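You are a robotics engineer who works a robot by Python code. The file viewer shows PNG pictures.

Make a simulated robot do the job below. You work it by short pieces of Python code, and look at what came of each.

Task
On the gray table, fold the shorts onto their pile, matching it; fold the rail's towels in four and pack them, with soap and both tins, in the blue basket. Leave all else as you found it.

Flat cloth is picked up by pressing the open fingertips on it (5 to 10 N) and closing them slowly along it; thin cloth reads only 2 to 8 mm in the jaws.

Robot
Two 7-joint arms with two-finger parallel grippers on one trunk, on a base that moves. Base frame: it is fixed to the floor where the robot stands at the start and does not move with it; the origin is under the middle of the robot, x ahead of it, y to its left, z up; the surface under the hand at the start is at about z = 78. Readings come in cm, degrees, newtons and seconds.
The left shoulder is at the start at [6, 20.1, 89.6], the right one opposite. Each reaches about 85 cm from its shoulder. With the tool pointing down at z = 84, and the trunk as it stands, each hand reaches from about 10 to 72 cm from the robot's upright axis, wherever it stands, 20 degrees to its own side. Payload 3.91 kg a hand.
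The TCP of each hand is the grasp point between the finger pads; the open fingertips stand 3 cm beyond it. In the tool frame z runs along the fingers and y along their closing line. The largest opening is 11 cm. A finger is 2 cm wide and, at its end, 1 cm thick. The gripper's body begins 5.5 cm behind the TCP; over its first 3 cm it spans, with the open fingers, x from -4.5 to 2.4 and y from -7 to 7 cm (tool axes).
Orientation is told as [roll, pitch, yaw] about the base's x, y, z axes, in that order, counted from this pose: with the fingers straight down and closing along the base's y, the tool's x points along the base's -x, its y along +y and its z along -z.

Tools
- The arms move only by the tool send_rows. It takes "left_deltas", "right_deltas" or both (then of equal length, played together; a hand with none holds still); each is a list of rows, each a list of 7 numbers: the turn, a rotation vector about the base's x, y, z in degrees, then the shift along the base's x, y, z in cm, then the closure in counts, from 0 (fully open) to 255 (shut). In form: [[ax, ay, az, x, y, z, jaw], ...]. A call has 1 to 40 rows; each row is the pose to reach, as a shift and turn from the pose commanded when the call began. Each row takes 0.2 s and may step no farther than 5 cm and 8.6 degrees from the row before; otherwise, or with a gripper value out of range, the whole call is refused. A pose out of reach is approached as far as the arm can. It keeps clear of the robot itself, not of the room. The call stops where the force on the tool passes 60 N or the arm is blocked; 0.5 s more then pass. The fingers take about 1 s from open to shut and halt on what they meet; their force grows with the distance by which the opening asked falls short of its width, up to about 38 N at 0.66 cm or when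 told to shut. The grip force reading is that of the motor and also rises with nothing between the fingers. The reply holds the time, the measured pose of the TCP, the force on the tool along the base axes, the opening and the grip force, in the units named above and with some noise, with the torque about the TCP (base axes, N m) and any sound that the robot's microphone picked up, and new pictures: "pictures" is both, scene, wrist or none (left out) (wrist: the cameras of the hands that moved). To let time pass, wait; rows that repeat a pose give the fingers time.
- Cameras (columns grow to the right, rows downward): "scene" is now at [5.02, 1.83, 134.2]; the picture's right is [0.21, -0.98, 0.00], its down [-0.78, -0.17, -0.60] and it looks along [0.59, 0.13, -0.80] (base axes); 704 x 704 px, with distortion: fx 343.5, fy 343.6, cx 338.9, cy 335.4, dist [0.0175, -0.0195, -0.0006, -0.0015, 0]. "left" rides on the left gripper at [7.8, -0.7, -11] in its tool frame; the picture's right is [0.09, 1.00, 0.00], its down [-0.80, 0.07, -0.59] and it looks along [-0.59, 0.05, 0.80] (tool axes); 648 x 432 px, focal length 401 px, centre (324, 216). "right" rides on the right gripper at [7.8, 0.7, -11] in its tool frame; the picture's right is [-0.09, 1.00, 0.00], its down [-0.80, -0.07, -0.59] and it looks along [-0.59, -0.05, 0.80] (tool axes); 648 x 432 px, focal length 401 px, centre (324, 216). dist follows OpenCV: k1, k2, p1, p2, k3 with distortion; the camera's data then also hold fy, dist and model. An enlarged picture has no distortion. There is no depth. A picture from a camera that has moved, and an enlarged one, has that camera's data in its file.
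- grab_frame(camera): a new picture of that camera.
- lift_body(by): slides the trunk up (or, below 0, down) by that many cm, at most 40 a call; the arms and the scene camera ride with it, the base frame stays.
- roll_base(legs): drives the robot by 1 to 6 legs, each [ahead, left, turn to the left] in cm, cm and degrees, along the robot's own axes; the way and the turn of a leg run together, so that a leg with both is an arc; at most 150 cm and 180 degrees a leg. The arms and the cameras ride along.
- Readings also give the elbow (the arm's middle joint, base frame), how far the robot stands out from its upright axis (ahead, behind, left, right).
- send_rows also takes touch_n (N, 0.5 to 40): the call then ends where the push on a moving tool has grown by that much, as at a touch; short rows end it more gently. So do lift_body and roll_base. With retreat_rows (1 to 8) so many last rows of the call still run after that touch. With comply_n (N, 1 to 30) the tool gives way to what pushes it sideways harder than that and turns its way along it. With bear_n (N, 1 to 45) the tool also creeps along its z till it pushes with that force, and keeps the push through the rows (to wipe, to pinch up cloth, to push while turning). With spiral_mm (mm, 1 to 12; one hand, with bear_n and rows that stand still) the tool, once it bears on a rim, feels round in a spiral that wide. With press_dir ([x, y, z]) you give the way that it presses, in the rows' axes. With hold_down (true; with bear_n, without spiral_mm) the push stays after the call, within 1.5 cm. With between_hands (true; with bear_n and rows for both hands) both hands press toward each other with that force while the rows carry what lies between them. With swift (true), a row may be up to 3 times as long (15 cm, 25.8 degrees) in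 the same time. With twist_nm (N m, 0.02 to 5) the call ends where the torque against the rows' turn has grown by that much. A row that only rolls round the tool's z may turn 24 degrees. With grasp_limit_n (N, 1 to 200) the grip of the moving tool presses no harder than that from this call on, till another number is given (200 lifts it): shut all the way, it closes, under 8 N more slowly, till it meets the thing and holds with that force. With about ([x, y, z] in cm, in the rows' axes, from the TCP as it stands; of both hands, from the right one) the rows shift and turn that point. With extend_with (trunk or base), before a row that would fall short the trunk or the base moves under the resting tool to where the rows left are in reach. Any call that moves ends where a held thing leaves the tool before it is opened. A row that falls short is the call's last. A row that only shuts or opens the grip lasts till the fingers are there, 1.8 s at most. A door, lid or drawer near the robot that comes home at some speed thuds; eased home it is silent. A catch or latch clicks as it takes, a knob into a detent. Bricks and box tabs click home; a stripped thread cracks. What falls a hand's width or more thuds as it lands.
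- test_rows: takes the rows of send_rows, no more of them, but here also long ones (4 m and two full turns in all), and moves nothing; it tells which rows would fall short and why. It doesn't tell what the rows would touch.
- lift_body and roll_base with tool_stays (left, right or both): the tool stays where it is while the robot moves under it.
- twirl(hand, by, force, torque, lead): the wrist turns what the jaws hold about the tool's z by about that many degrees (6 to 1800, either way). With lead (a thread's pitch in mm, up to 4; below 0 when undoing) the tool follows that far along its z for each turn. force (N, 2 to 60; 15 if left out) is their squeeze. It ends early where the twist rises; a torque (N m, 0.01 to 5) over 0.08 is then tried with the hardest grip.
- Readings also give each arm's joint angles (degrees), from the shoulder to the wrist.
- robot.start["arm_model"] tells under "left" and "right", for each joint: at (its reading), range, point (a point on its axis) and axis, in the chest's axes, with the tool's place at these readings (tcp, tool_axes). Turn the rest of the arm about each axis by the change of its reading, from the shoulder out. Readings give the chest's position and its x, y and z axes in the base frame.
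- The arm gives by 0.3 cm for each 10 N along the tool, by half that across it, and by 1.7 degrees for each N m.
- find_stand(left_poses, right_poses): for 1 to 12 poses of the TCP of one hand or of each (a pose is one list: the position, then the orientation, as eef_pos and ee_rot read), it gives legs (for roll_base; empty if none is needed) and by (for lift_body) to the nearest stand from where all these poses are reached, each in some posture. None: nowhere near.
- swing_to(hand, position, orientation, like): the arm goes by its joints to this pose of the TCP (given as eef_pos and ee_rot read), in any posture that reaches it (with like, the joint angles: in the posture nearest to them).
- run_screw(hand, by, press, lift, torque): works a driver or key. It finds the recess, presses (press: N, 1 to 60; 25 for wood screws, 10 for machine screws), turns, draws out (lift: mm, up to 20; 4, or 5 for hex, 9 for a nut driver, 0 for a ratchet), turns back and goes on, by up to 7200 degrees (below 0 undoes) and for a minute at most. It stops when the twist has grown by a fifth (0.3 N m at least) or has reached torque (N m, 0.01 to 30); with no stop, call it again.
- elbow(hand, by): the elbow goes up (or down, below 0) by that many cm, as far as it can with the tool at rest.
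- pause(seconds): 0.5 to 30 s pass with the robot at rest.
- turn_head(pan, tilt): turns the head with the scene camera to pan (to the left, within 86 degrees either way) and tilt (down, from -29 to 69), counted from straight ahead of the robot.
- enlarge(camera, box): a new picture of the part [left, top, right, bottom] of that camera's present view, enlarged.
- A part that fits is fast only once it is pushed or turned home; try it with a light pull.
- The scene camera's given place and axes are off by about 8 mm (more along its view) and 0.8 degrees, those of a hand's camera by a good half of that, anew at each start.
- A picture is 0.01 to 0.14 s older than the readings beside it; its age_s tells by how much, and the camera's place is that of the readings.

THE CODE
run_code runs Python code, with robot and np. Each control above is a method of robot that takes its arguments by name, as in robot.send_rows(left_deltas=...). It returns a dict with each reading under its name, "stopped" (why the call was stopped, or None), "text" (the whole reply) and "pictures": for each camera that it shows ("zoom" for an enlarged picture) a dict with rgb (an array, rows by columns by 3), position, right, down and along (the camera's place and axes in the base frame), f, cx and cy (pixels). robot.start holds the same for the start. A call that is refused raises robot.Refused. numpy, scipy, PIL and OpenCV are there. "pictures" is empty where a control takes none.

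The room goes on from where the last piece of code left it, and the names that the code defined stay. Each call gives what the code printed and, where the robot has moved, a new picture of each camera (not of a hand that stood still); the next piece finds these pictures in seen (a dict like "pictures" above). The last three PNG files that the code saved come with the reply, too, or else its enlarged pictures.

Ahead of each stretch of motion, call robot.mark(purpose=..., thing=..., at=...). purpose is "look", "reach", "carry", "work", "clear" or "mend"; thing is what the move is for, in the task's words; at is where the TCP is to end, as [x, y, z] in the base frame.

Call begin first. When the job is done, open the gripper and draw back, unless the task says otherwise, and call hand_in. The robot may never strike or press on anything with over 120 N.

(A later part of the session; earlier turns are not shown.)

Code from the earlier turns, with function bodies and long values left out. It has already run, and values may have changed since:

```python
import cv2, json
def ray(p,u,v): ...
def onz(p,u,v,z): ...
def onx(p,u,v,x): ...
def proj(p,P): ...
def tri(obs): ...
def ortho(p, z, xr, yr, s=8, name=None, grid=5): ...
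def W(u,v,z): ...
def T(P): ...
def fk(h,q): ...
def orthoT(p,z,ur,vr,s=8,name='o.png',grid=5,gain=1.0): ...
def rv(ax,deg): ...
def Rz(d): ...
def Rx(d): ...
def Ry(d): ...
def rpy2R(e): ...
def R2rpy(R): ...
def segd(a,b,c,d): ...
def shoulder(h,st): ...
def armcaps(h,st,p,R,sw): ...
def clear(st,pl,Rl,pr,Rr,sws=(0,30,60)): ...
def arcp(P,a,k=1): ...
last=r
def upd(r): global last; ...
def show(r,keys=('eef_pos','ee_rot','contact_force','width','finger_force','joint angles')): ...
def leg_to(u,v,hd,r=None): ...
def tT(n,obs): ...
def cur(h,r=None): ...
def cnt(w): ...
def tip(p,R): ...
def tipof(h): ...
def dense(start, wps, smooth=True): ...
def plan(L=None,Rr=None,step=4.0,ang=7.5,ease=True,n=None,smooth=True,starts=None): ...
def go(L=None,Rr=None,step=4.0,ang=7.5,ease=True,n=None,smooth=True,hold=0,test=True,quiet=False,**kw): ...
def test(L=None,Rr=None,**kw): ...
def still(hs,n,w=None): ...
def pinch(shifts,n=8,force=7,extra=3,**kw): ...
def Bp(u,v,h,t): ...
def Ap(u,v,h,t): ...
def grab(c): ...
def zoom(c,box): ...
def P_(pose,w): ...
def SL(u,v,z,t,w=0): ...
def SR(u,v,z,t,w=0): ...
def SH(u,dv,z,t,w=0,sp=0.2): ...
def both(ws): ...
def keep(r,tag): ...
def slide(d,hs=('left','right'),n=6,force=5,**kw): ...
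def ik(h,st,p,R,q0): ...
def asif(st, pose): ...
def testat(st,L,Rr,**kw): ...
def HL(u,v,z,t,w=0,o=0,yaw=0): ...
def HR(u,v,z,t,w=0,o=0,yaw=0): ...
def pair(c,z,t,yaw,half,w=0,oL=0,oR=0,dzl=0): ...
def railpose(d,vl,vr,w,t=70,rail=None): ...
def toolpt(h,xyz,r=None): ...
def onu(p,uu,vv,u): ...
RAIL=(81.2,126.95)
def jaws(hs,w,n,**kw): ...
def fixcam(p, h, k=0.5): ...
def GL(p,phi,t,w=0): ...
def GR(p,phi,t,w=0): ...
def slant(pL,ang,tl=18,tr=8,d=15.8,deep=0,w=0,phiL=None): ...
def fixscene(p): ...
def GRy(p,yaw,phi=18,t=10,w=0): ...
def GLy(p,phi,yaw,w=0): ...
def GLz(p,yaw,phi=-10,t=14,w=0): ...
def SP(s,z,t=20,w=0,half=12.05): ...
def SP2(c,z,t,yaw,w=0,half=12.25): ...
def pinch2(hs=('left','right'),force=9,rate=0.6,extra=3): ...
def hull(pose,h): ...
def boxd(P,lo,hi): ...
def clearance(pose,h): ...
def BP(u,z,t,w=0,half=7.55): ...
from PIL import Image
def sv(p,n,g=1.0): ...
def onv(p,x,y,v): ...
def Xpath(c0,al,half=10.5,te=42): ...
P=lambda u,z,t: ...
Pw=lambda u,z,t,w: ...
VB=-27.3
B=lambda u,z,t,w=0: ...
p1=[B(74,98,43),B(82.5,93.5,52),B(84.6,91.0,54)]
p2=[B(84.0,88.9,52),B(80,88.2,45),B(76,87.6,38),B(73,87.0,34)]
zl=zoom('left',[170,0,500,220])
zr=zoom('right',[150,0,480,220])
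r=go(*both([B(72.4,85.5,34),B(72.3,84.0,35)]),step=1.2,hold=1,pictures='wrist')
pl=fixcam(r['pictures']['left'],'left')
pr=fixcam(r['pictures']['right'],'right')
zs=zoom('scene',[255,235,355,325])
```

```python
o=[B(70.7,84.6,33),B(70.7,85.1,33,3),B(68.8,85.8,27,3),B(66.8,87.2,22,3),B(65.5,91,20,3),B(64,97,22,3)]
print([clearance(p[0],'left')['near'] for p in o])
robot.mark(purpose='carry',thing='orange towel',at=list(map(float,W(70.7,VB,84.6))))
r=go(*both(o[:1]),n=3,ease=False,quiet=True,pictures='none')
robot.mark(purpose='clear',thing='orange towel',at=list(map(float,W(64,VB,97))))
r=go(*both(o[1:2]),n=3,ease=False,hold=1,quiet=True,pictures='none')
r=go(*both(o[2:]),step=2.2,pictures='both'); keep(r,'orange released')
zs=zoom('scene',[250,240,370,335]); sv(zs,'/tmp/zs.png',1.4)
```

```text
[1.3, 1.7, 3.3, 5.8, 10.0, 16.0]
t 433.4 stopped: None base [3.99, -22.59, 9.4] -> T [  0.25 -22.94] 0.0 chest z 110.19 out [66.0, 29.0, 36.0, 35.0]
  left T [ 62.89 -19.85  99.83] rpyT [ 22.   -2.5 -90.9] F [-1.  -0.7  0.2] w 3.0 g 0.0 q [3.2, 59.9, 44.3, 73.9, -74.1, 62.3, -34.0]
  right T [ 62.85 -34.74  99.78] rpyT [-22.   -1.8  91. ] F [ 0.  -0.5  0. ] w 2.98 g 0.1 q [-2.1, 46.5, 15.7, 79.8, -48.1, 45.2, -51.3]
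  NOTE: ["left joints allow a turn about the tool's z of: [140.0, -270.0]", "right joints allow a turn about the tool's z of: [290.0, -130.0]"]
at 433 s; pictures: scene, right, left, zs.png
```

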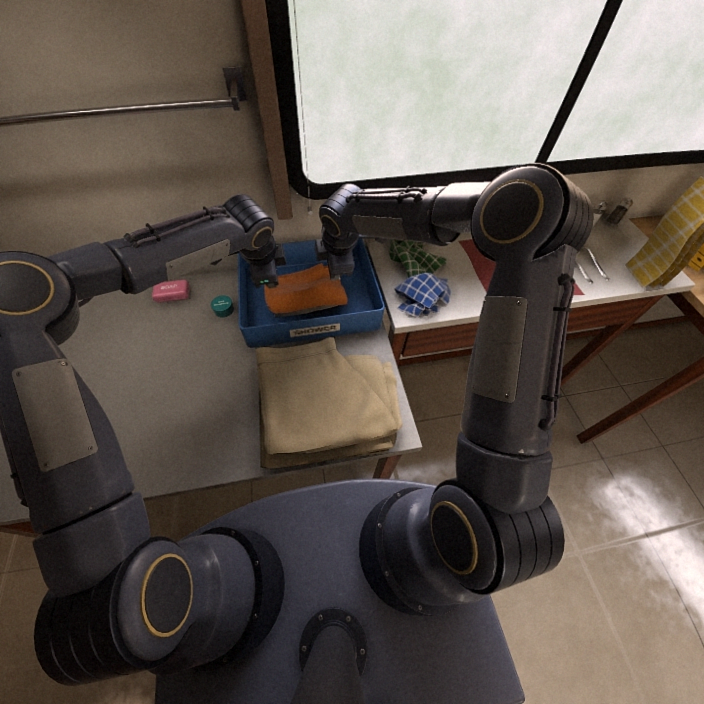

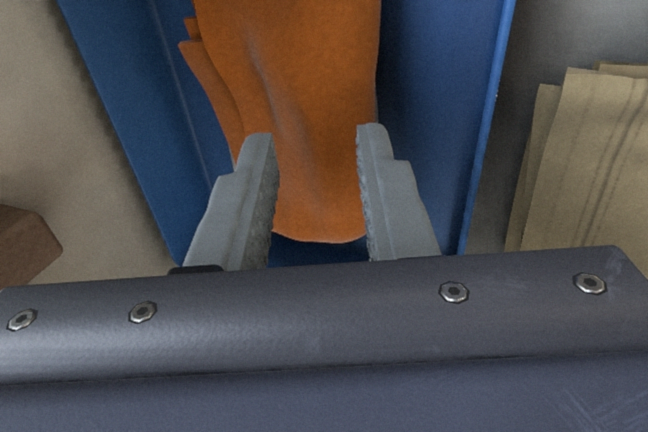

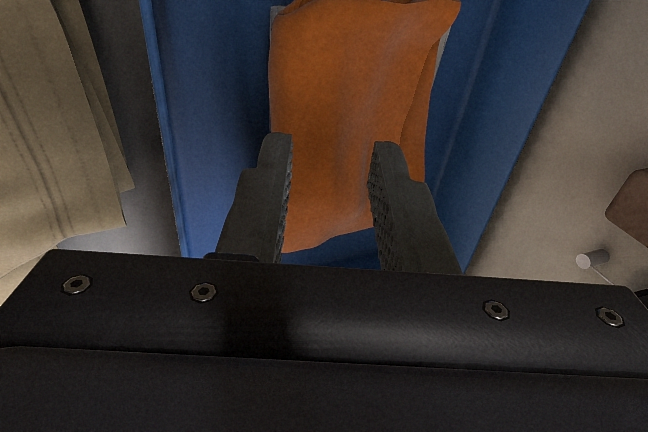

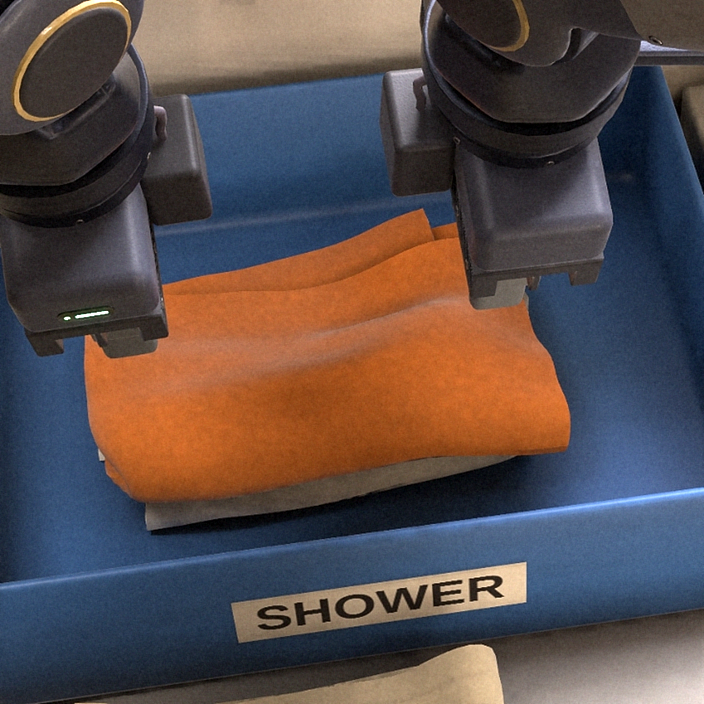

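```python
qs=fixscene(zs); pl=fixcam(r['pictures']['left'],'left');pr=fixcam(r['pictures']['right'],'right')
for n,a in dict(innerR=[(qs,424,210),(pr,178,43)],foldR=[(qs,566,449),(pl,281,252)],whiteL=[(qs,146,528),(pl,272,8)]).items():
    X,res=tri(a);print(n,T(X).round(1),np.round(res,2))
orthoT(qs,82,(58,90),(-47,-9),s=18,name='/tmp/o1.png',gain=1.4)
orthoT(pl,82,(58,90),(-47,-9),s=18,name='/tmp/o2.png',gain=1.8)
orthoT(pr,82,(58,90),(-47,-9),s=18,name='/tmp/o3.png',gain=1.4)
```

```text
innerR [ 82.4 -33.6  82.2] [0.02 0.02]
foldR [ 65.6 -38.   83.4] [0.88 0.88]
whiteL [ 66.2 -18.2  80.1] [0.31 0.31]
at 433 s; pictures: o1.png, o2.png, o3.png
```

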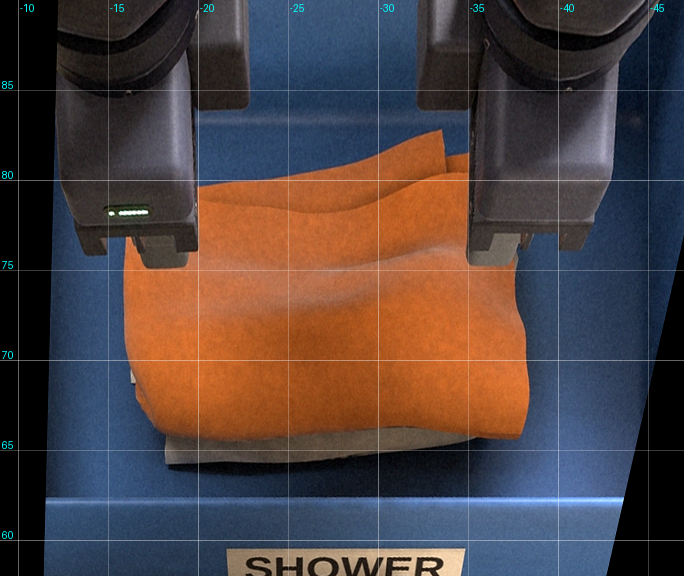

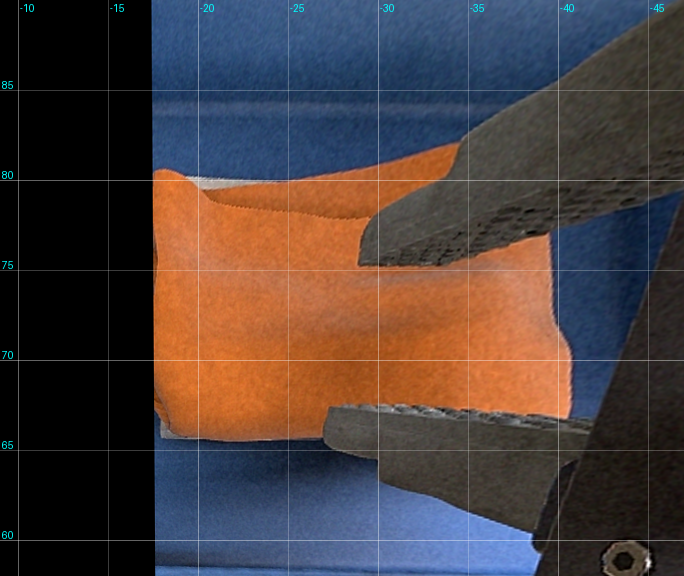

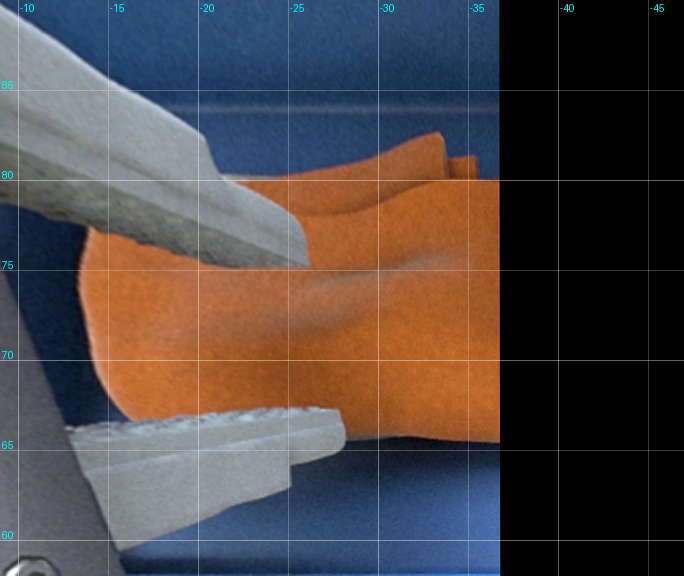

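```python
DZ=last['chest position'][2]-89.57
for st in [(0,40,0,DZ),(0,43,0,DZ),(0,46,0,DZ)]:
    print('stand',st)
    testat(st,*both([railpose(-10,68.5,48.5,4.8),railpose(1,68.5,48.5,4.8)]))
    c=42
    testat(st,*both([pair((53,c),84.3,36,0,10),pair((49.3,c),79.5,33,0,10),pair((45,c),80.2,18,0,10)]))
    testat(st,*both([pair((51,c),90,3,45,9,7,5,0),pair((56.6,c),85,0,90,7.4,9.5,10,0),pair((56.6,c),79,0,90,7.4,9.5,10,0)]))
```

```text
stand (0, 40, 0, 20.620000000000005)
20 rows: right hand would fall short: row 20 (row 20: joint 4 at its end (1 is at the shoulder); short by 1.0 cm and 0.0 degrees; no clear posture reaches the last pose from here; it does with the base 10.0 cm ahead and 0.0 to the left; it does with the tool turned by [11.0, -20.0, 20.0] degrees about the base axes; with extend_with the robot looks for a place from which the rows are in reach)
10 rows: every row is in reach
15 rows: every row is in reach
stand (0, 43, 0, 20.620000000000005)
20 rows: every row is in reach
10 rows: every row is in reach
15 rows: every row is in reach
stand (0, 46, 0, 20.620000000000005)
19 rows: every row is in reach
9 rows: every row is in reach
15 rows: every row is in reach
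at 433 s; pictures: scene
```

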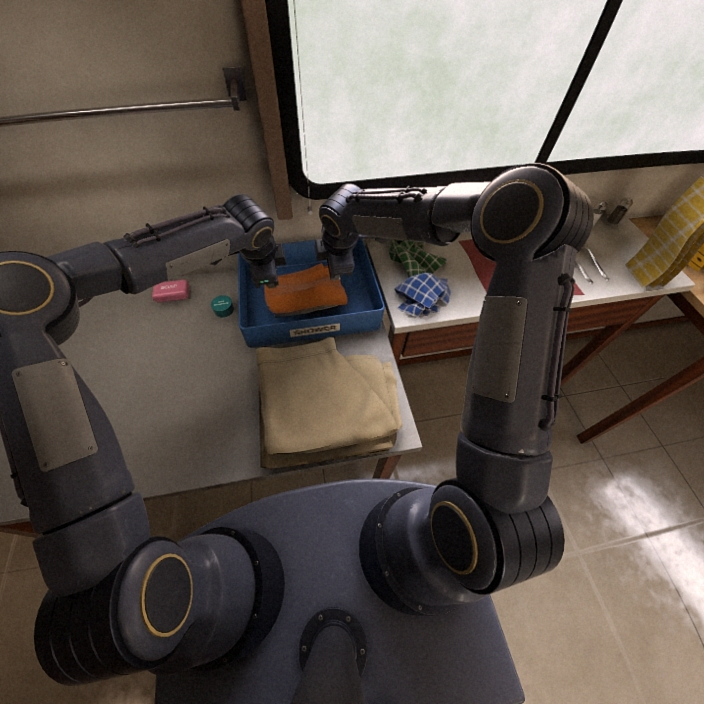

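```python
robot.mark(purpose='reach',thing='green towel',at=list(map(float,W(79,58.5,127.6))))
r=upd(robot.roll_base(legs=[leg_to(-0.2,47,0)])); show(r); keep(r,'at green')
zg=zoom('scene',[70,70,300,240]); sv(zg,'/tmp/zg.png',1.8)
```

```text
t 437.1 stopped: None base [-7.36, 45.82, 8.7] -> T [ 0.22 46.41] -0.7 chest z 110.18 out [66.0, 29.0, 36.0, 35.0]
  left T [62.74 49.18 99.8 ] rpyT [ 22.   -2.7 -91.4] F [-1.  -0.5  0.3] w 3.0 g 0.0 q [3.3, 60.0, 44.4, 73.8, -74.0, 62.2, -34.1]
  right T [62.56 34.25 99.81] rpyT [-22.   -1.7  90.5] F [ 0.2 -0.6  0.1] w 2.98 g 0.0 q [-2.1, 46.5, 15.7, 79.7, -48.0, 45.2, -51.4]
at 437 s; pictures: scene, right, left, zg.png
```

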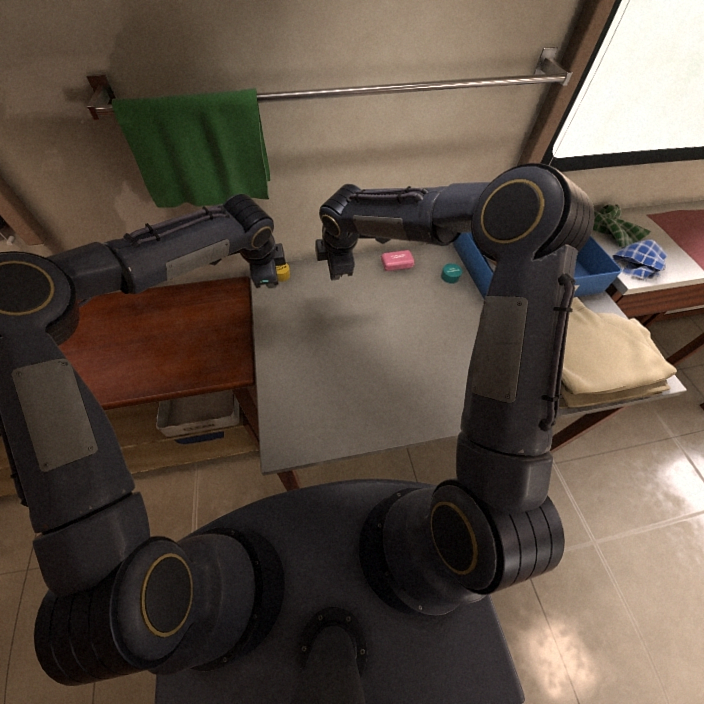

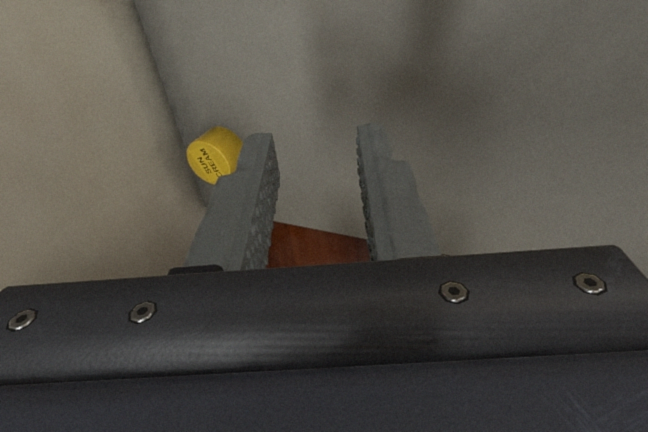

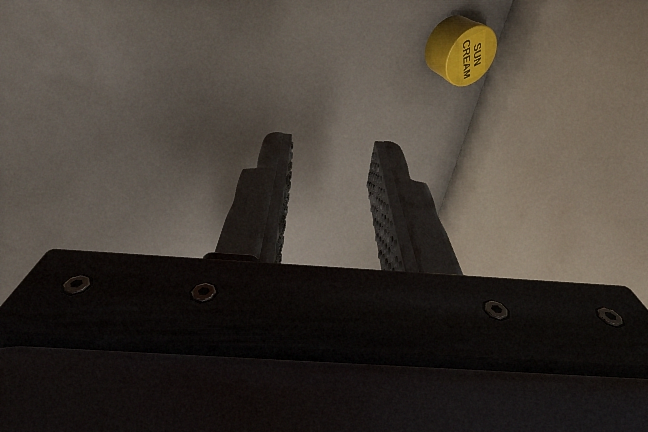

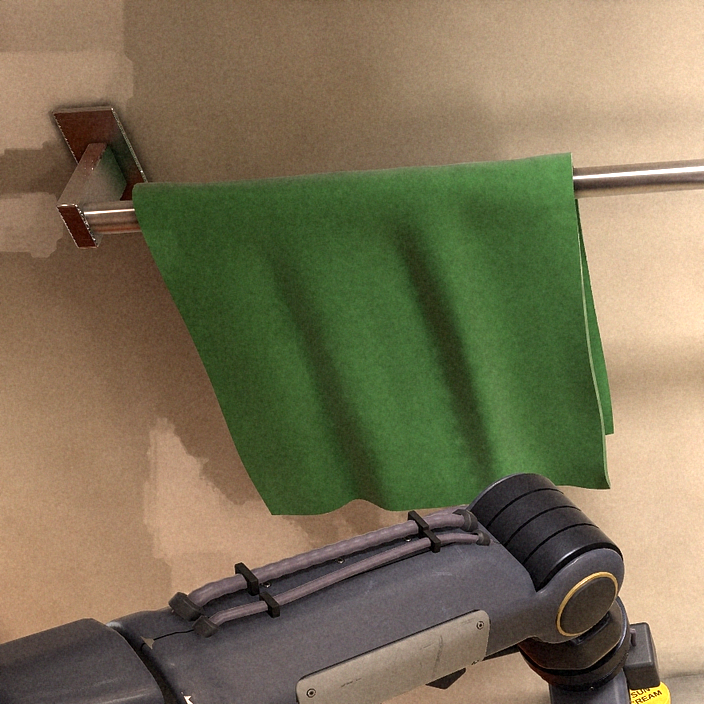

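```python
qg=fixscene(zg)
print('G top L',onu(qg,134,195,80.6).round(1),'top R',onu(qg,572,165,80.6).round(1))
print('rail',onu(qg,650,177,81.2).round(1), onu(qg,110,221,81.2).round(1),'bracket',onu(qg,78,207,80).round(1),onu(qg,97,247,80).round(1))
pl=fixcam(grab('left'),'left');pr=fixcam(grab('right'),'right')
X,res=tri([(pl,472,56),(pr,205,161)]);print('yellow top',T(X).round(2),np.round(res,2))
YL=zoom('left',[410,0,520,100]); sv(YL,'/tmp/yl.png',1.8)
YR=zoom('right',[170,110,280,200]); sv(YR,'/tmp/yr.png',1.4)
```

```text
G top L [ 80.6  71.4 128. ] top R [ 80.6  46.  127.9]
rail [ 81.2  41.3 126.7] [ 81.2  73.6 126.6] bracket [ 80.   74.4 127.9] [ 80.   74.5 125.7]
yellow top [83.4  46.94 81.78] [0.16 0.16]
at 437 s; pictures: yl.png, yr.png
```

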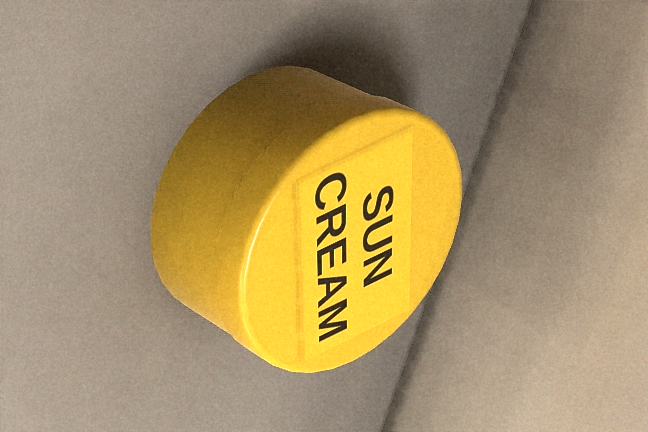

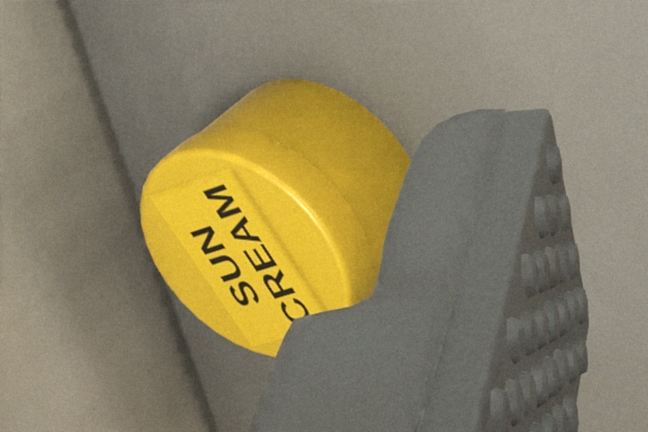

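```python
YEL=np.array([83.4,46.95,81.8])
vl,vr=68.35,48.35
robot.mark(purpose='reach',thing='green towel',at=list(map(float,W(79,58.35,127.6))))
wp=[(HL(64,60,115,45,4),HR(64,42,115,45,4)),railpose(-11,vl,vr,4.8),railpose(-5,vl,vr,4.8)]
r=go(*both(wp),pictures='both'); keep(r,'green pre')
ims=[]
for h,v in (('left',vl),('right',vr)):
    p=fixcam(r['pictures'][h],h); im=np.clip(p['rgb'].astype(float)*1.6,0,255).astype(np.uint8).copy()
    for vv in np.arange(35,80,1.0):
        x,y=np.ravel(proj(p,W(RAIL[0],vv,RAIL[1])))[:2]
        if abs(x)<2000 and abs(y)<2000: cv2.circle(im,(int(x),int(y)),2,(255,255,0) if abs(vv-round(vv/5)*5)<.1 else (0,255,255),-1)
    ims.append(im)
Image.fromarray(np.hstack(ims)).save('/tmp/rail.png')
```

```text
t 440.1 stopped: None base [-7.35, 45.78, 8.7] -> T [ 0.23 46.37] -0.7 chest z 110.23 out [78.0, 29.0, 43.0, 30.0]
  left T [ 73.7   68.4  129.66] rpyT [ 70.1   0.2 -90.2] F [-4.4  0.   2.3] w 4.81 g 0.0 q [17.4, 37.5, 48.3, 65.4, -88.0, 36.0, -44.4]
  right T [ 73.72  48.44 129.67] rpyT [-69.7  -0.1  89.9] F [-0.  -0.9 -0.1] w 4.69 g 0.1 q [-29.6, 49.8, 5.9, 48.4, -74.9, 41.1, -30.8]
  NOTE: ["left joints allow a turn about the tool's z of: [120.0, -220.0]", "right joints allow a turn about the tool's z of: [210.0, -140.0]"]
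at 440 s; pictures: scene, right, left, rail.png
```

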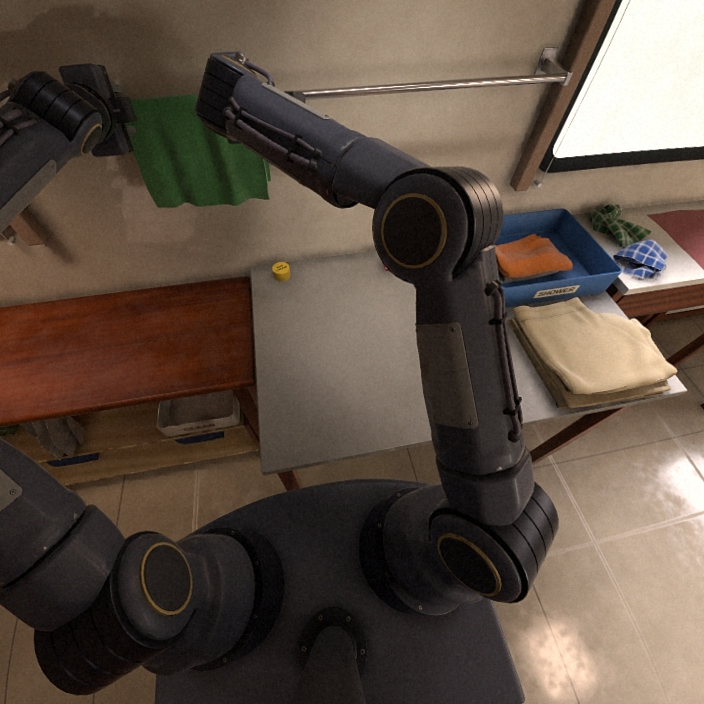

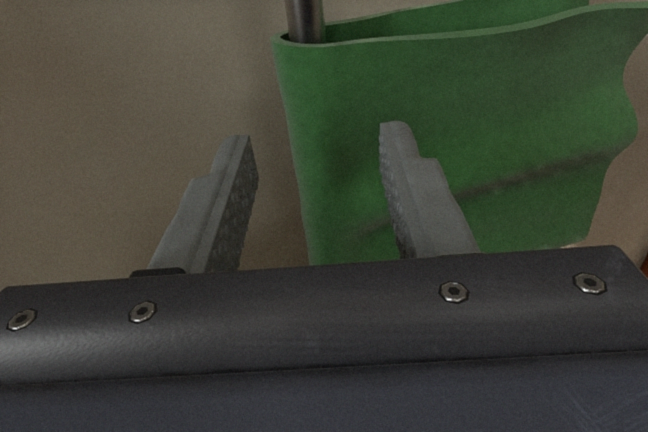

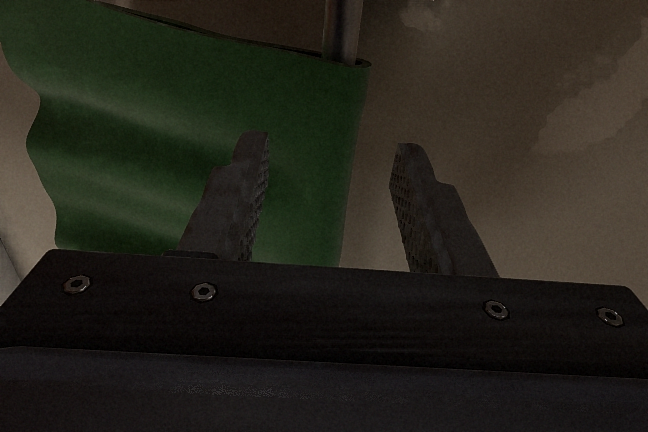

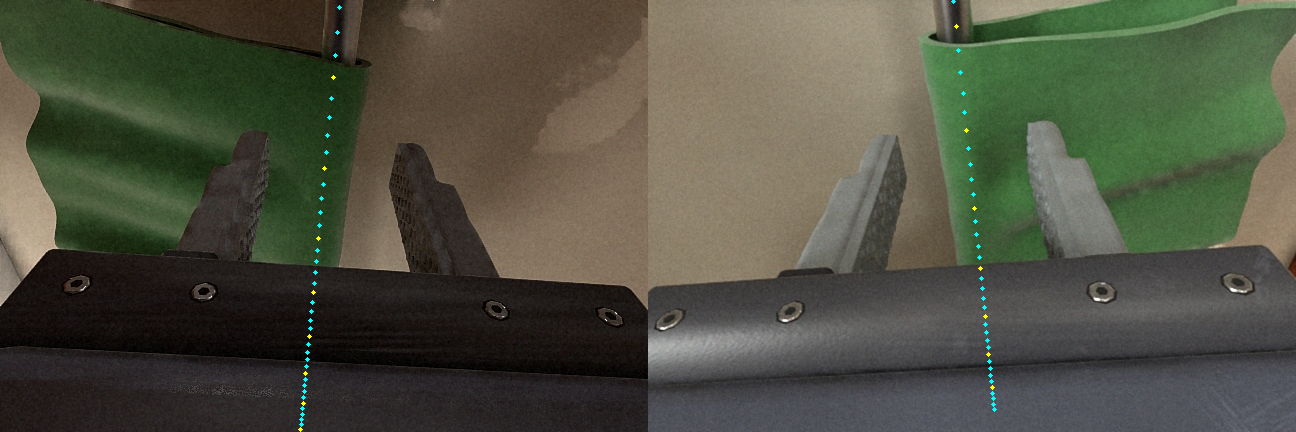

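```python
vl,vr=68.3,48.3
robot.mark(purpose='reach',thing='green towel',at=list(map(float,W(79.3,58.3,127.6))))
RG=(81.2,127.03)
r=go(*both([railpose(-2.5,vl,vr,4.8,rail=RG),railpose(1.0,vl,vr,4.8,rail=RG)]),step=2,pictures='none',quiet=True); print(r['stopped'],T(r['left_contact_force']).round(1),T(r['right_contact_force']).round(1))
assert not r['stopped']
r=jaws(('left','right'),0,3,grasp_limit_n=6,pictures='wrist'); keep(r,'green on rail')
assert 2.0<r['left_width']<2.6 and 2.0<r['right_width']<2.6
robot.mark(purpose='work',thing='green towel',at=list(map(float,W(76.3,58.3,128.7))))
r=go(*both([railpose(-2.2,vl,vr,0,rail=RG)]),n=13,ease=False,hold=2,grasp_limit_n=8,pictures='none',quiet=True); print(r['stopped'],r['left_width'],r['right_width'])
r=jaws(('left','right'),0,2,grasp_limit_n=200,pictures='wrist'); keep(r,'green gripped')
```

```text
None [-4.6 -0.3  2.6] [ 0.1 -1.1 -0.4]
t 444.3 stopped: None base [-7.35, 45.78, 8.7] -> T [ 0.23 46.37] -0.7 chest z 110.21 out [83.0, 29.0, 41.0, 29.0]
  left T [ 79.36  68.29 127.8 ] rpyT [ 70.   -0.3 -89.7] F [-4.   0.2  5. ] w 2.28 g 4.3 q [12.1, 48.4, 48.4, 49.9, -87.8, 36.6, -52.9]
  right T [ 79.34  48.24 127.74] rpyT [-70.1   0.   89.8] F [-1.9 -2.1 -0.2] w 2.2 g 7.4 q [-26.4, 62.4, 9.6, 28.2, -69.8, 41.3, -43.4]
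  NOTE: ["left joints allow a turn about the tool's z of: [110.0, -220.0]", "right joints allow a turn about the tool's z of: [220.0, -130.0]"]
None 1.46 0.63
t 449.9 stopped: None base [-7.35, 45.78, 8.7] -> T [ 0.23 46.37] -0.7 chest z 110.14 out [80.0, 29.0, 42.0, 29.0]
  left T [ 76.23  68.23 128.8 ] rpyT [ 69.9   0.  -90.1] F [-5.   0.   2.4] w 0.57 g 24.2 q [14.8, 42.2, 47.8, 58.9, -87.8, 36.4, -47.8]
  right T [ 76.33  48.35 128.82] rpyT [-70.    0.2  90.4] F [ 0.3 -1.3 -0.1] w 0.49 g 37.6 q [-27.2, 54.9, 9.3, 40.6, -74.4, 41.0, -36.0]
  NOTE: ["left joints allow a turn about the tool's z of: [120.0, -220.0]", "right joints allow a turn about the tool's z of: [210.0, -130.0]"]
at 451 s; pictures: scene, right, left
```

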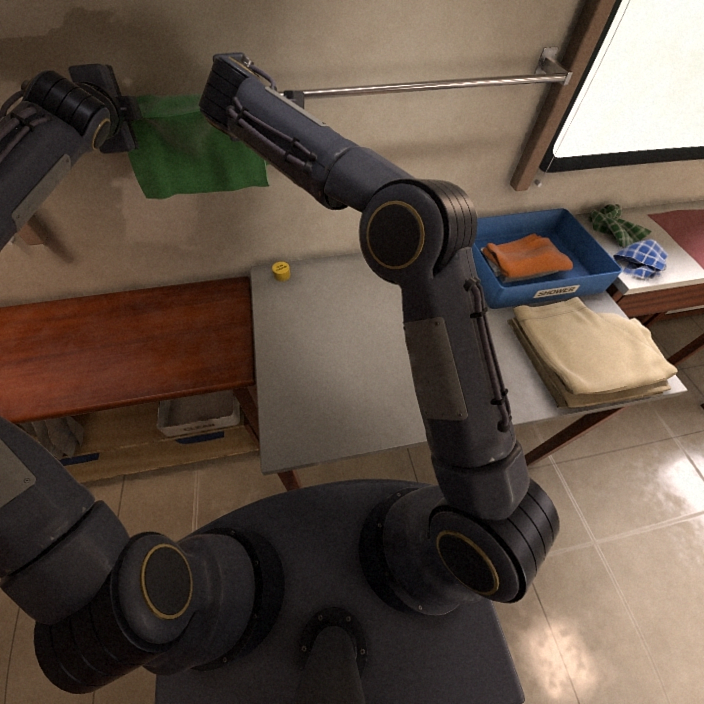

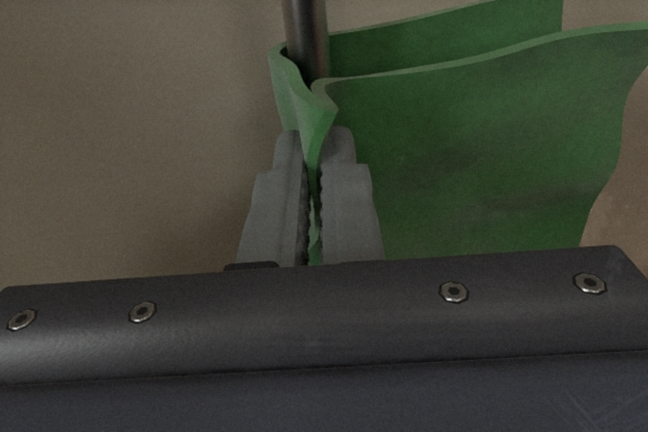

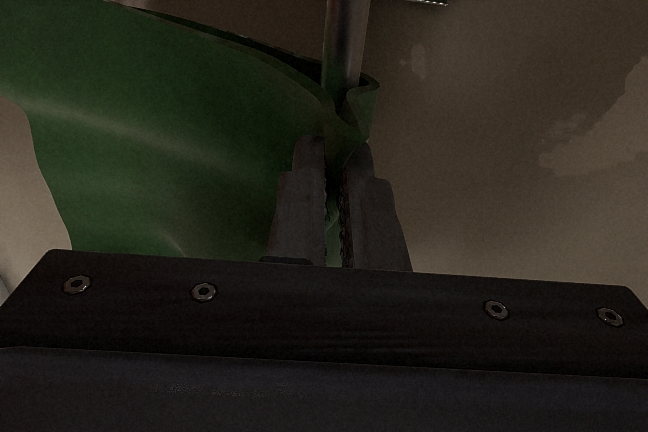

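```python
VG=40.6
Pg=lambda u,v,z,t,w=0: pair((u,v),z,t,0,10,w)
layG=[Pg(70.5,VG,97.2,40),Pg(66,VG,94.6,39),Pg(60.5,VG,90,38),Pg(55.5,VG,84.3,36),Pg(51.8,VG,79.5,35)]
test(*both([pair((59.1,VG+.5),85,0,91,7.4,9.5,10,0),pair((59.1,VG+.5),78.7,0,91,7.4,9.5,10,0)]))
robot.mark(purpose='carry',thing='green towel',at=list(map(float,W(71.5,VG,101))))
r=go(*both([Pg(73,58.3,131.5,66),Pg(66,58.3,132,60),Pg(61,57,128,52)]),step=2,pictures='none')
assert not r['stopped'] and min(r['left_width'],r['right_width'])>0.35
r=go(*both([Pg(64,47,114,45),Pg(71.5,VG,101,40)]),step=3,hold=2,pictures='both'); keep(r,'green hang')
zs=zoom('scene',[250,205,410,335]); sv(zs,'/tmp/zs.png',1.6)
```

```text
18 rows: every row is in reach
t 454.4 stopped: None base [-7.35, 45.78, 8.7] -> T [ 0.23 46.37] -0.7 chest z 110.13 out [62.0, 29.0, 44.0, 30.0]
  left T [ 58.62  67.03 129.87] rpyT [ 52.    0.2 -89.9] F [-3.  -0.5  1.5] w 0.55 g 24.9 q [29.1, 17.8, 59.9, 83.8, -62.6, 53.3, -51.5]
  right T [ 58.56  46.95 129.78] rpyT [-52.2  -0.1  89.7] F [ 0.2 -1.  -0.4] w 0.49 g 37.7 q [-32.2, 30.0, 13.1, 72.0, -62.1, 58.6, -33.3]
  NOTE: ["left joints allow a turn about the tool's z of: [120.0, -230.0]", "right joints allow a turn about the tool's z of: [210.0, -140.0]"]
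t 459.2 stopped: None base [-7.35, 45.78, 8.7] -> T [ 0.23 46.37] -0.7 chest z 110.2 out [73.0, 29.0, 35.0, 34.0]
  left T [ 69.58  50.62 103.28] rpyT [ 40.2  -0.2 -90.1] F [-2.4 -0.7  0.6] w 0.55 g 24.9 q [1.9, 59.8, 41.1, 70.8, -90.8, 53.6, -26.6]
  right T [ 69.63  30.62 103.32] rpyT [-40.2  -0.3  90.3] F [-0.2 -0.2 -0.4] w 0.49 g 38.0 q [-2.5, 46.2, 9.5, 76.5, -60.0, 30.0, -45.0]
  NOTE: ["left joints allow a turn about the tool's z of: [140.0, -200.0]", "right joints allow a turn about the tool's z of: [300.0, -130.0]"]
at 460 s; pictures: scene, right, left, zs.png
```

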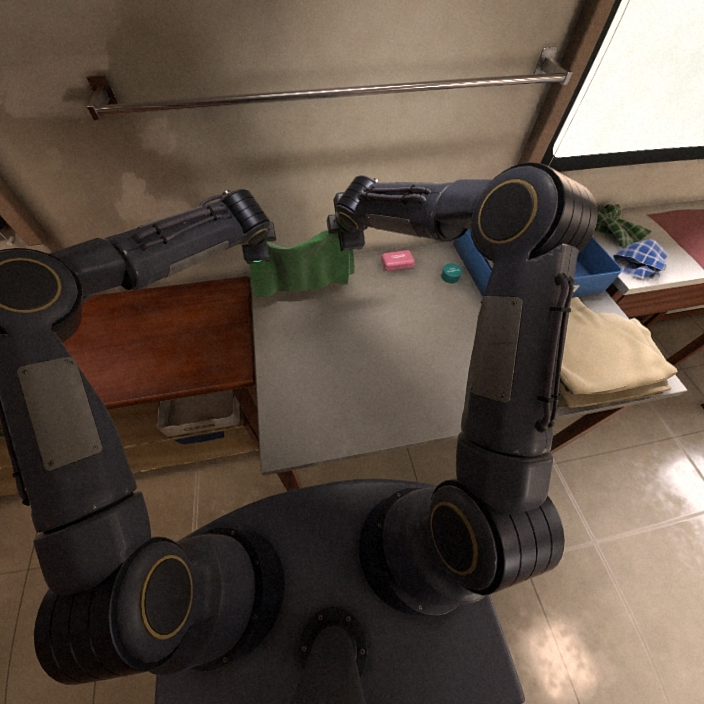

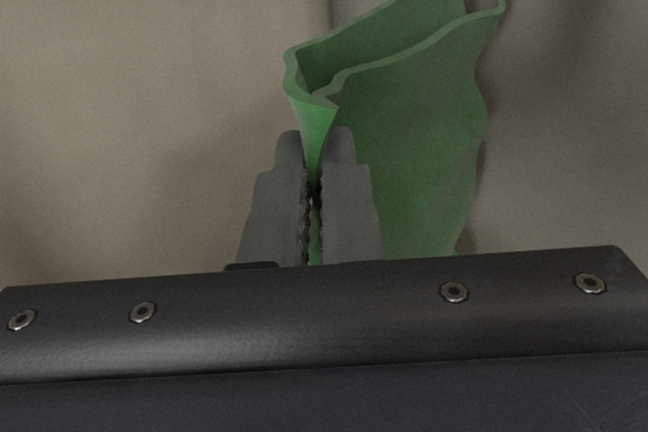

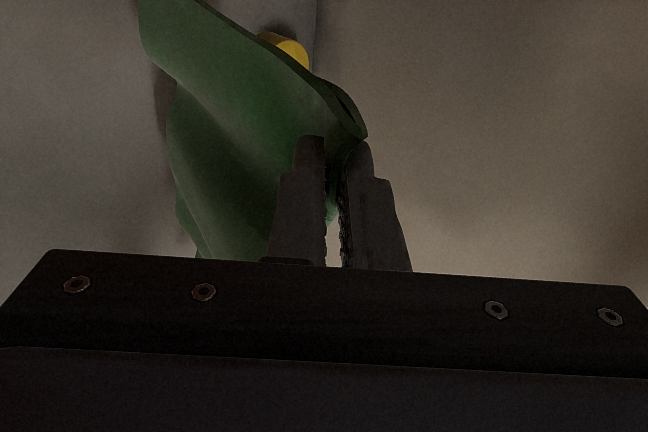

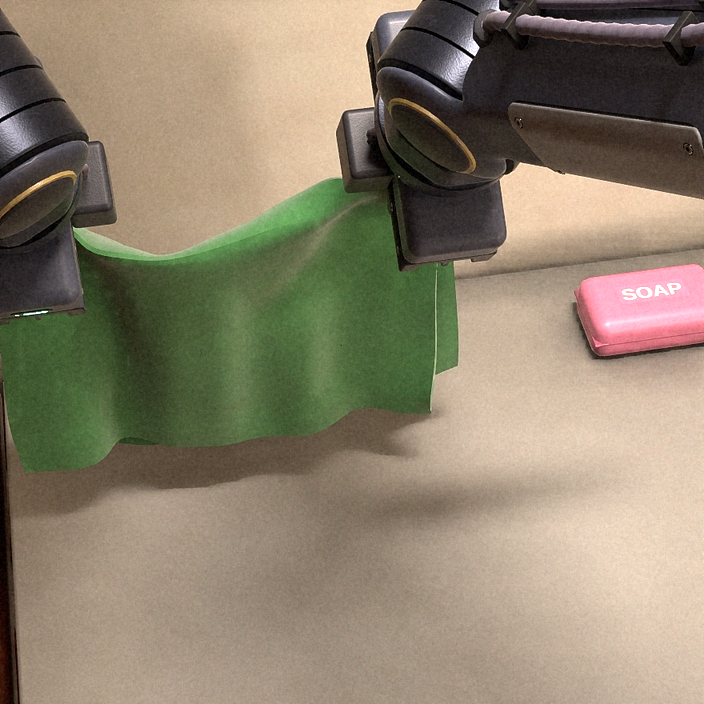

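```python
VG=39.9
Pg=lambda u,v,z,t,w=0,h=10.5: pair((u,v),z,t,0,h,w)
layG=[Pg(70.5,VG,97.2,40),Pg(66,VG,94.6,39),Pg(60.5,VG,90,38),Pg(55.5,VG,84.3,36),Pg(51.6,VG,79.5,35)]
robot.mark(purpose='work',thing='green towel',at=list(map(float,W(51.6,VG,79.5))))
r=go(*both(layG),step=2,pictures='both'); keep(r,'green laid')
```

```text
t 463.7 stopped: None base [-7.35, 45.78, 8.7] -> T [ 0.23 46.37] -0.7 chest z 110.17 out [53.0, 29.0, 34.0, 37.0]
  left T [49.9  50.38 82.13] rpyT [ 35.3   0.  -90.1] F [-1.6 -0.7  3.5] w 0.57 g 25.2 q [6.0, 70.0, 29.6, 110.2, -129.2, 56.9, 27.7]
  right T [49.77 29.42 82.02] rpyT [-34.9   0.2  89.8] F [ 0.2 -0.5 -0.1] w 0.49 g 38.2 q [7.7, 55.7, 7.4, 117.2, -146.4, 36.1, 42.8]
  NOTE: ["left joints allow a turn about the tool's z of: [280.0, -190.0]", "right joints allow a turn about the tool's z of: [210.0, -240.0]"]
at 464 s; pictures: scene, right, left
```

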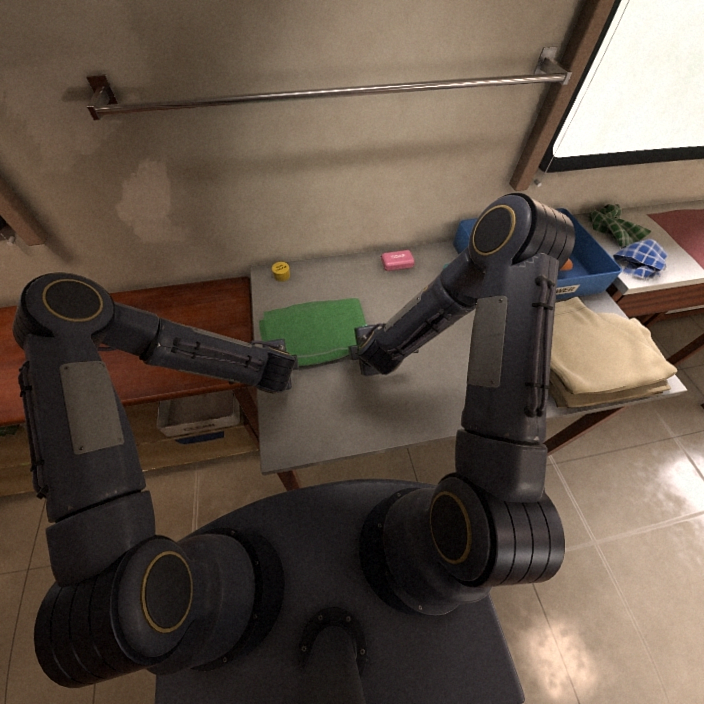

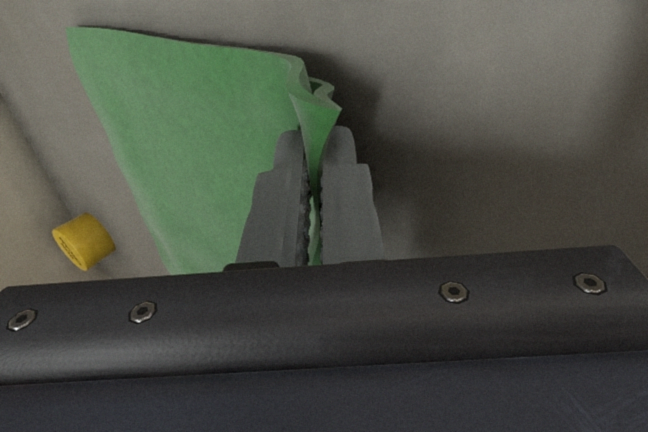

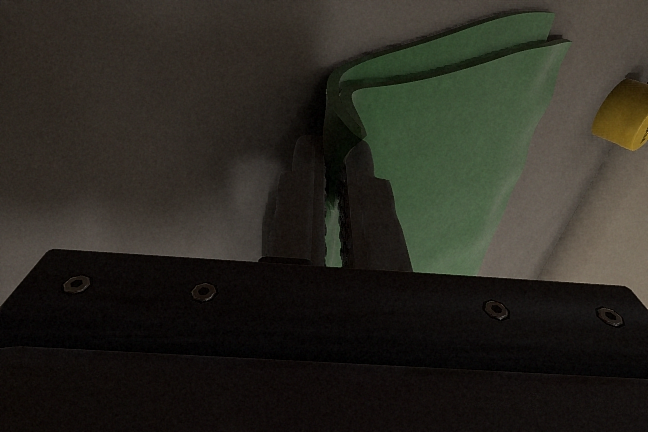

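```python
rel=[Pg(52.0,VG,80.1,33,2.6)]
out=[Pg(49.7,VG,80.0,27,2.6),Pg(47.2,VG,80.2,18,2.6),Pg(48.2,VG,87,8,3.5)]
robot.mark(purpose='clear',thing='green towel',at=list(map(float,W(48,VG,90))))
r=go(*both(rel),n=3,ease=False,hold=1,quiet=True,pictures='none'); print(r['stopped'],r['left_width'],r['right_width'])
r=go(*both(out),step=2.5,ang=6,pictures='both'); keep(r,'green rel')
pl=fixcam(r['pictures']['left'],'left');pr=fixcam(r['pictures']['right'],'right')
orthoT(pl,78.6,(42,77),(20,60),s=14,name='/tmp/ol.png',gain=2.0)
orthoT(pr,78.6,(42,77),(20,60),s=14,name='/tmp/or.png',gain=1.4)
zs=zoom('scene',[245,275,385,390]); orthoT(fixscene(zs),78.6,(42,77),(20,60),s=14,name='/tmp/os.png',gain=1.4)
```

```text
None 2.56 2.58
t 467.6 stopped: None base [-7.35, 45.78, 8.7] -> T [ 0.23 46.37] -0.7 chest z 110.12 out [53.0, 29.0, 38.0, 30.0]
  left T [47.76 50.44 89.93] rpyT [  7.8   0.1 -89.9] F [-0.4 -0.3  0. ] w 3.36 g 0.0 q [8.6, 59.7, 42.5, 100.1, -75.1, 60.4, -15.9]
  right T [47.76 29.42 89.91] rpyT [-8.   0.  89.7] F [ 0.3 -0.5  0.5] w 3.4 g 0.1 q [-47.5, 62.6, -62.2, 106.8, -124.8, -38.5, 50.9]
  NOTE: ["left joints allow a turn about the tool's z of: [150.0, -240.0]", "right joints allow a turn about the tool's z of: [130.0, -250.0]"]
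at 468 s; pictures: scene, right, left, ol.png, or.png, os.png
```

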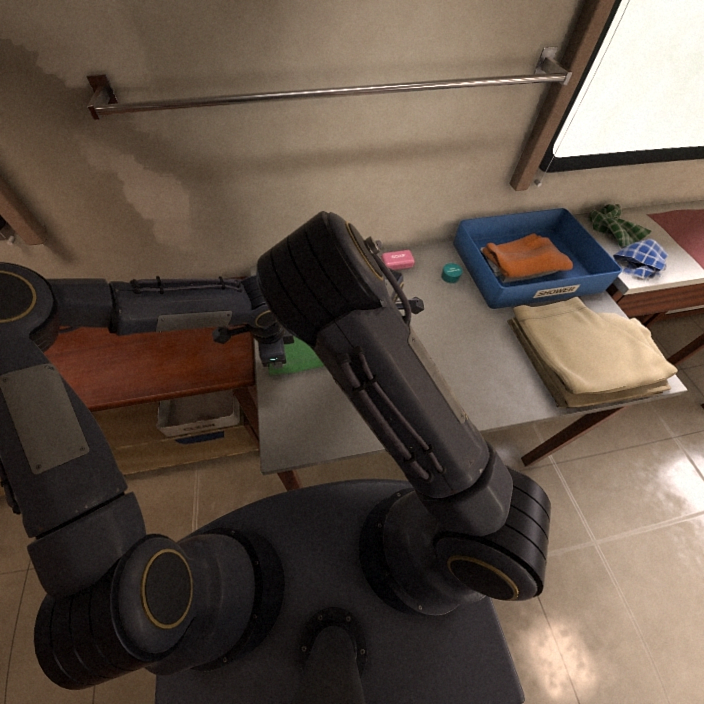

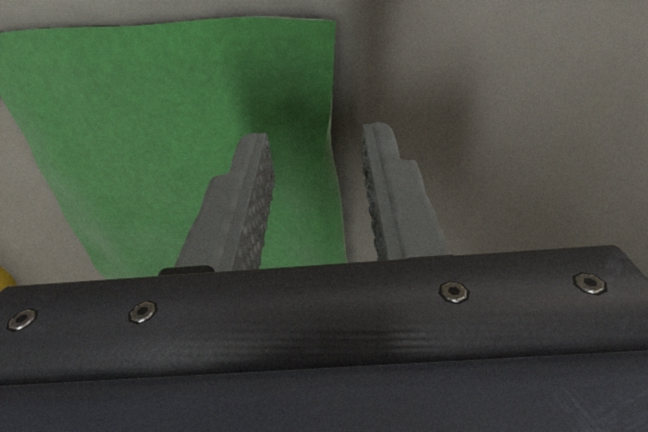

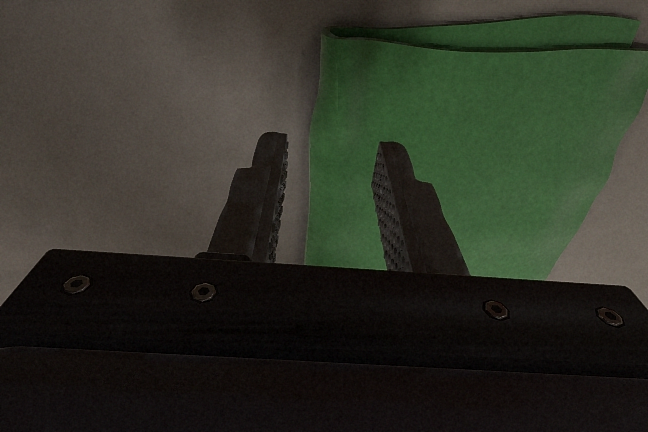

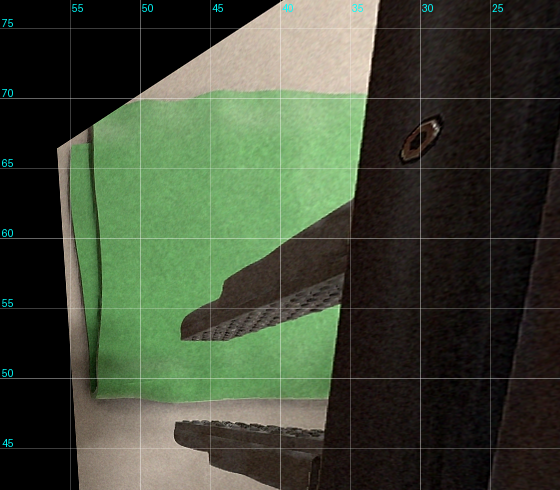

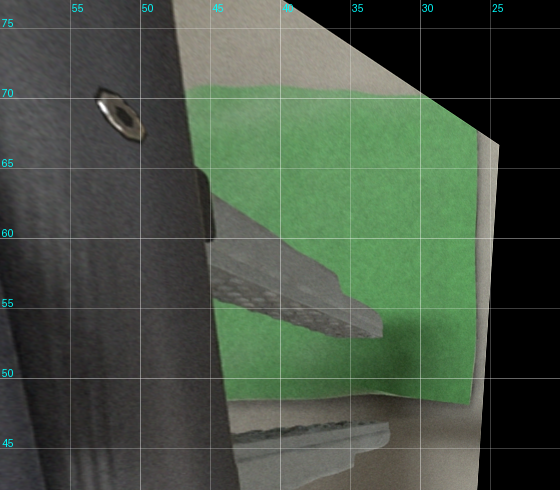

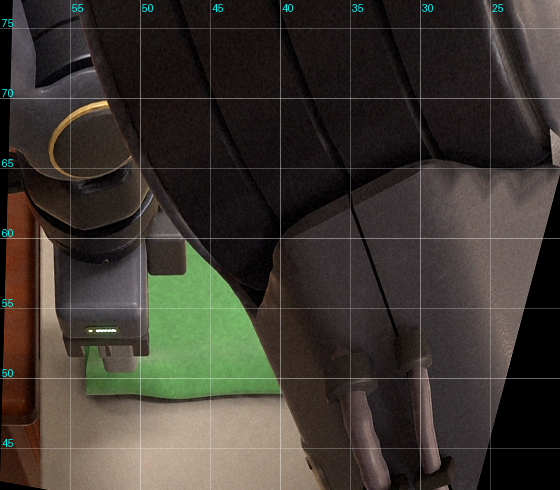

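```python
cY=(58.3,40.0); yawY=90; hY=7.1
wp=[pair((53,40),90,3,45,9,7,5,0),pair(cY,85,0,yawY,hY,9.5,10,0),pair(cY,79.6,0,yawY,hY,9.5,10,0)]
test(*both(wp))
print([l for l in last['text'].split('\n') if 'elbow' in l])
am=robot.start['arm_model']['right']; print(am.keys() if isinstance(am,dict) else am)
print(am)
```

```text
15 rows: left hand would fall short: row 11 (row 11: the arm would meet the other arm; short by 1.1 cm and 4.0 degrees; another posture of the arm reaches the last pose; with extend_with the robot looks for a place from which the rows are in reach)
right hand would fall short: row 12, 13 (row 12: the arm would meet the other arm; short by 1.5 cm and 7.0 degrees; another posture of the arm reaches the last pose; with extend_with the robot looks for a place from which the rows are in reach)
['left_elbow: [22.3, 81.2, 124.7]', 'right_elbow: [19.1, 45.5, 132.4]']
dict_keys(['at', 'range', 'point', 'axis', 'slides', 'tcp', 'tool_axes'])
{'at': [-48.93, 24.26, 6.87, 94.2, -14.28, 78.78, 60.51], 'range': [[-129.0, 129.0], [-84.0, 118.0], [-147.0, 147.0], [2.0, 152.0], [-164.0, 164.0], [-115.0, 115.0], [-172.0, 172.0]], 'point': [[5.91, -14.7, -15.1], [5.89, -20.23, 0.01], [8.62, -20.46, 9.77], [14.97, -21.0, 32.56], [19.8, -12.47, 30.65], [30.06, 5.66, 26.6], [30.08, 5.68, 19.6]], 'axis': [[0.0011, 0.3439, -0.939], [-0.7542, 0.6169, 0.225], [0.2687, -0.0226, 0.963], [-0.8205, 0.5183, 0.2412], [0.4835, 0.8543, -0.1909], [-0.8704, 0.4924, -0.0009], [0.0026, 0.0028, -1.0]], 'slides': [False, False, False, False, False, False, False], 'tcp': [30.11, 5.71, 6.1], 'tool_axes': [[-1.0, 0.0002, -0.0026], [0.0002, 1.0, 0.0027], [0.0026, 0.0028, -1.0]]}
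at 468 s; pictures: scene
```

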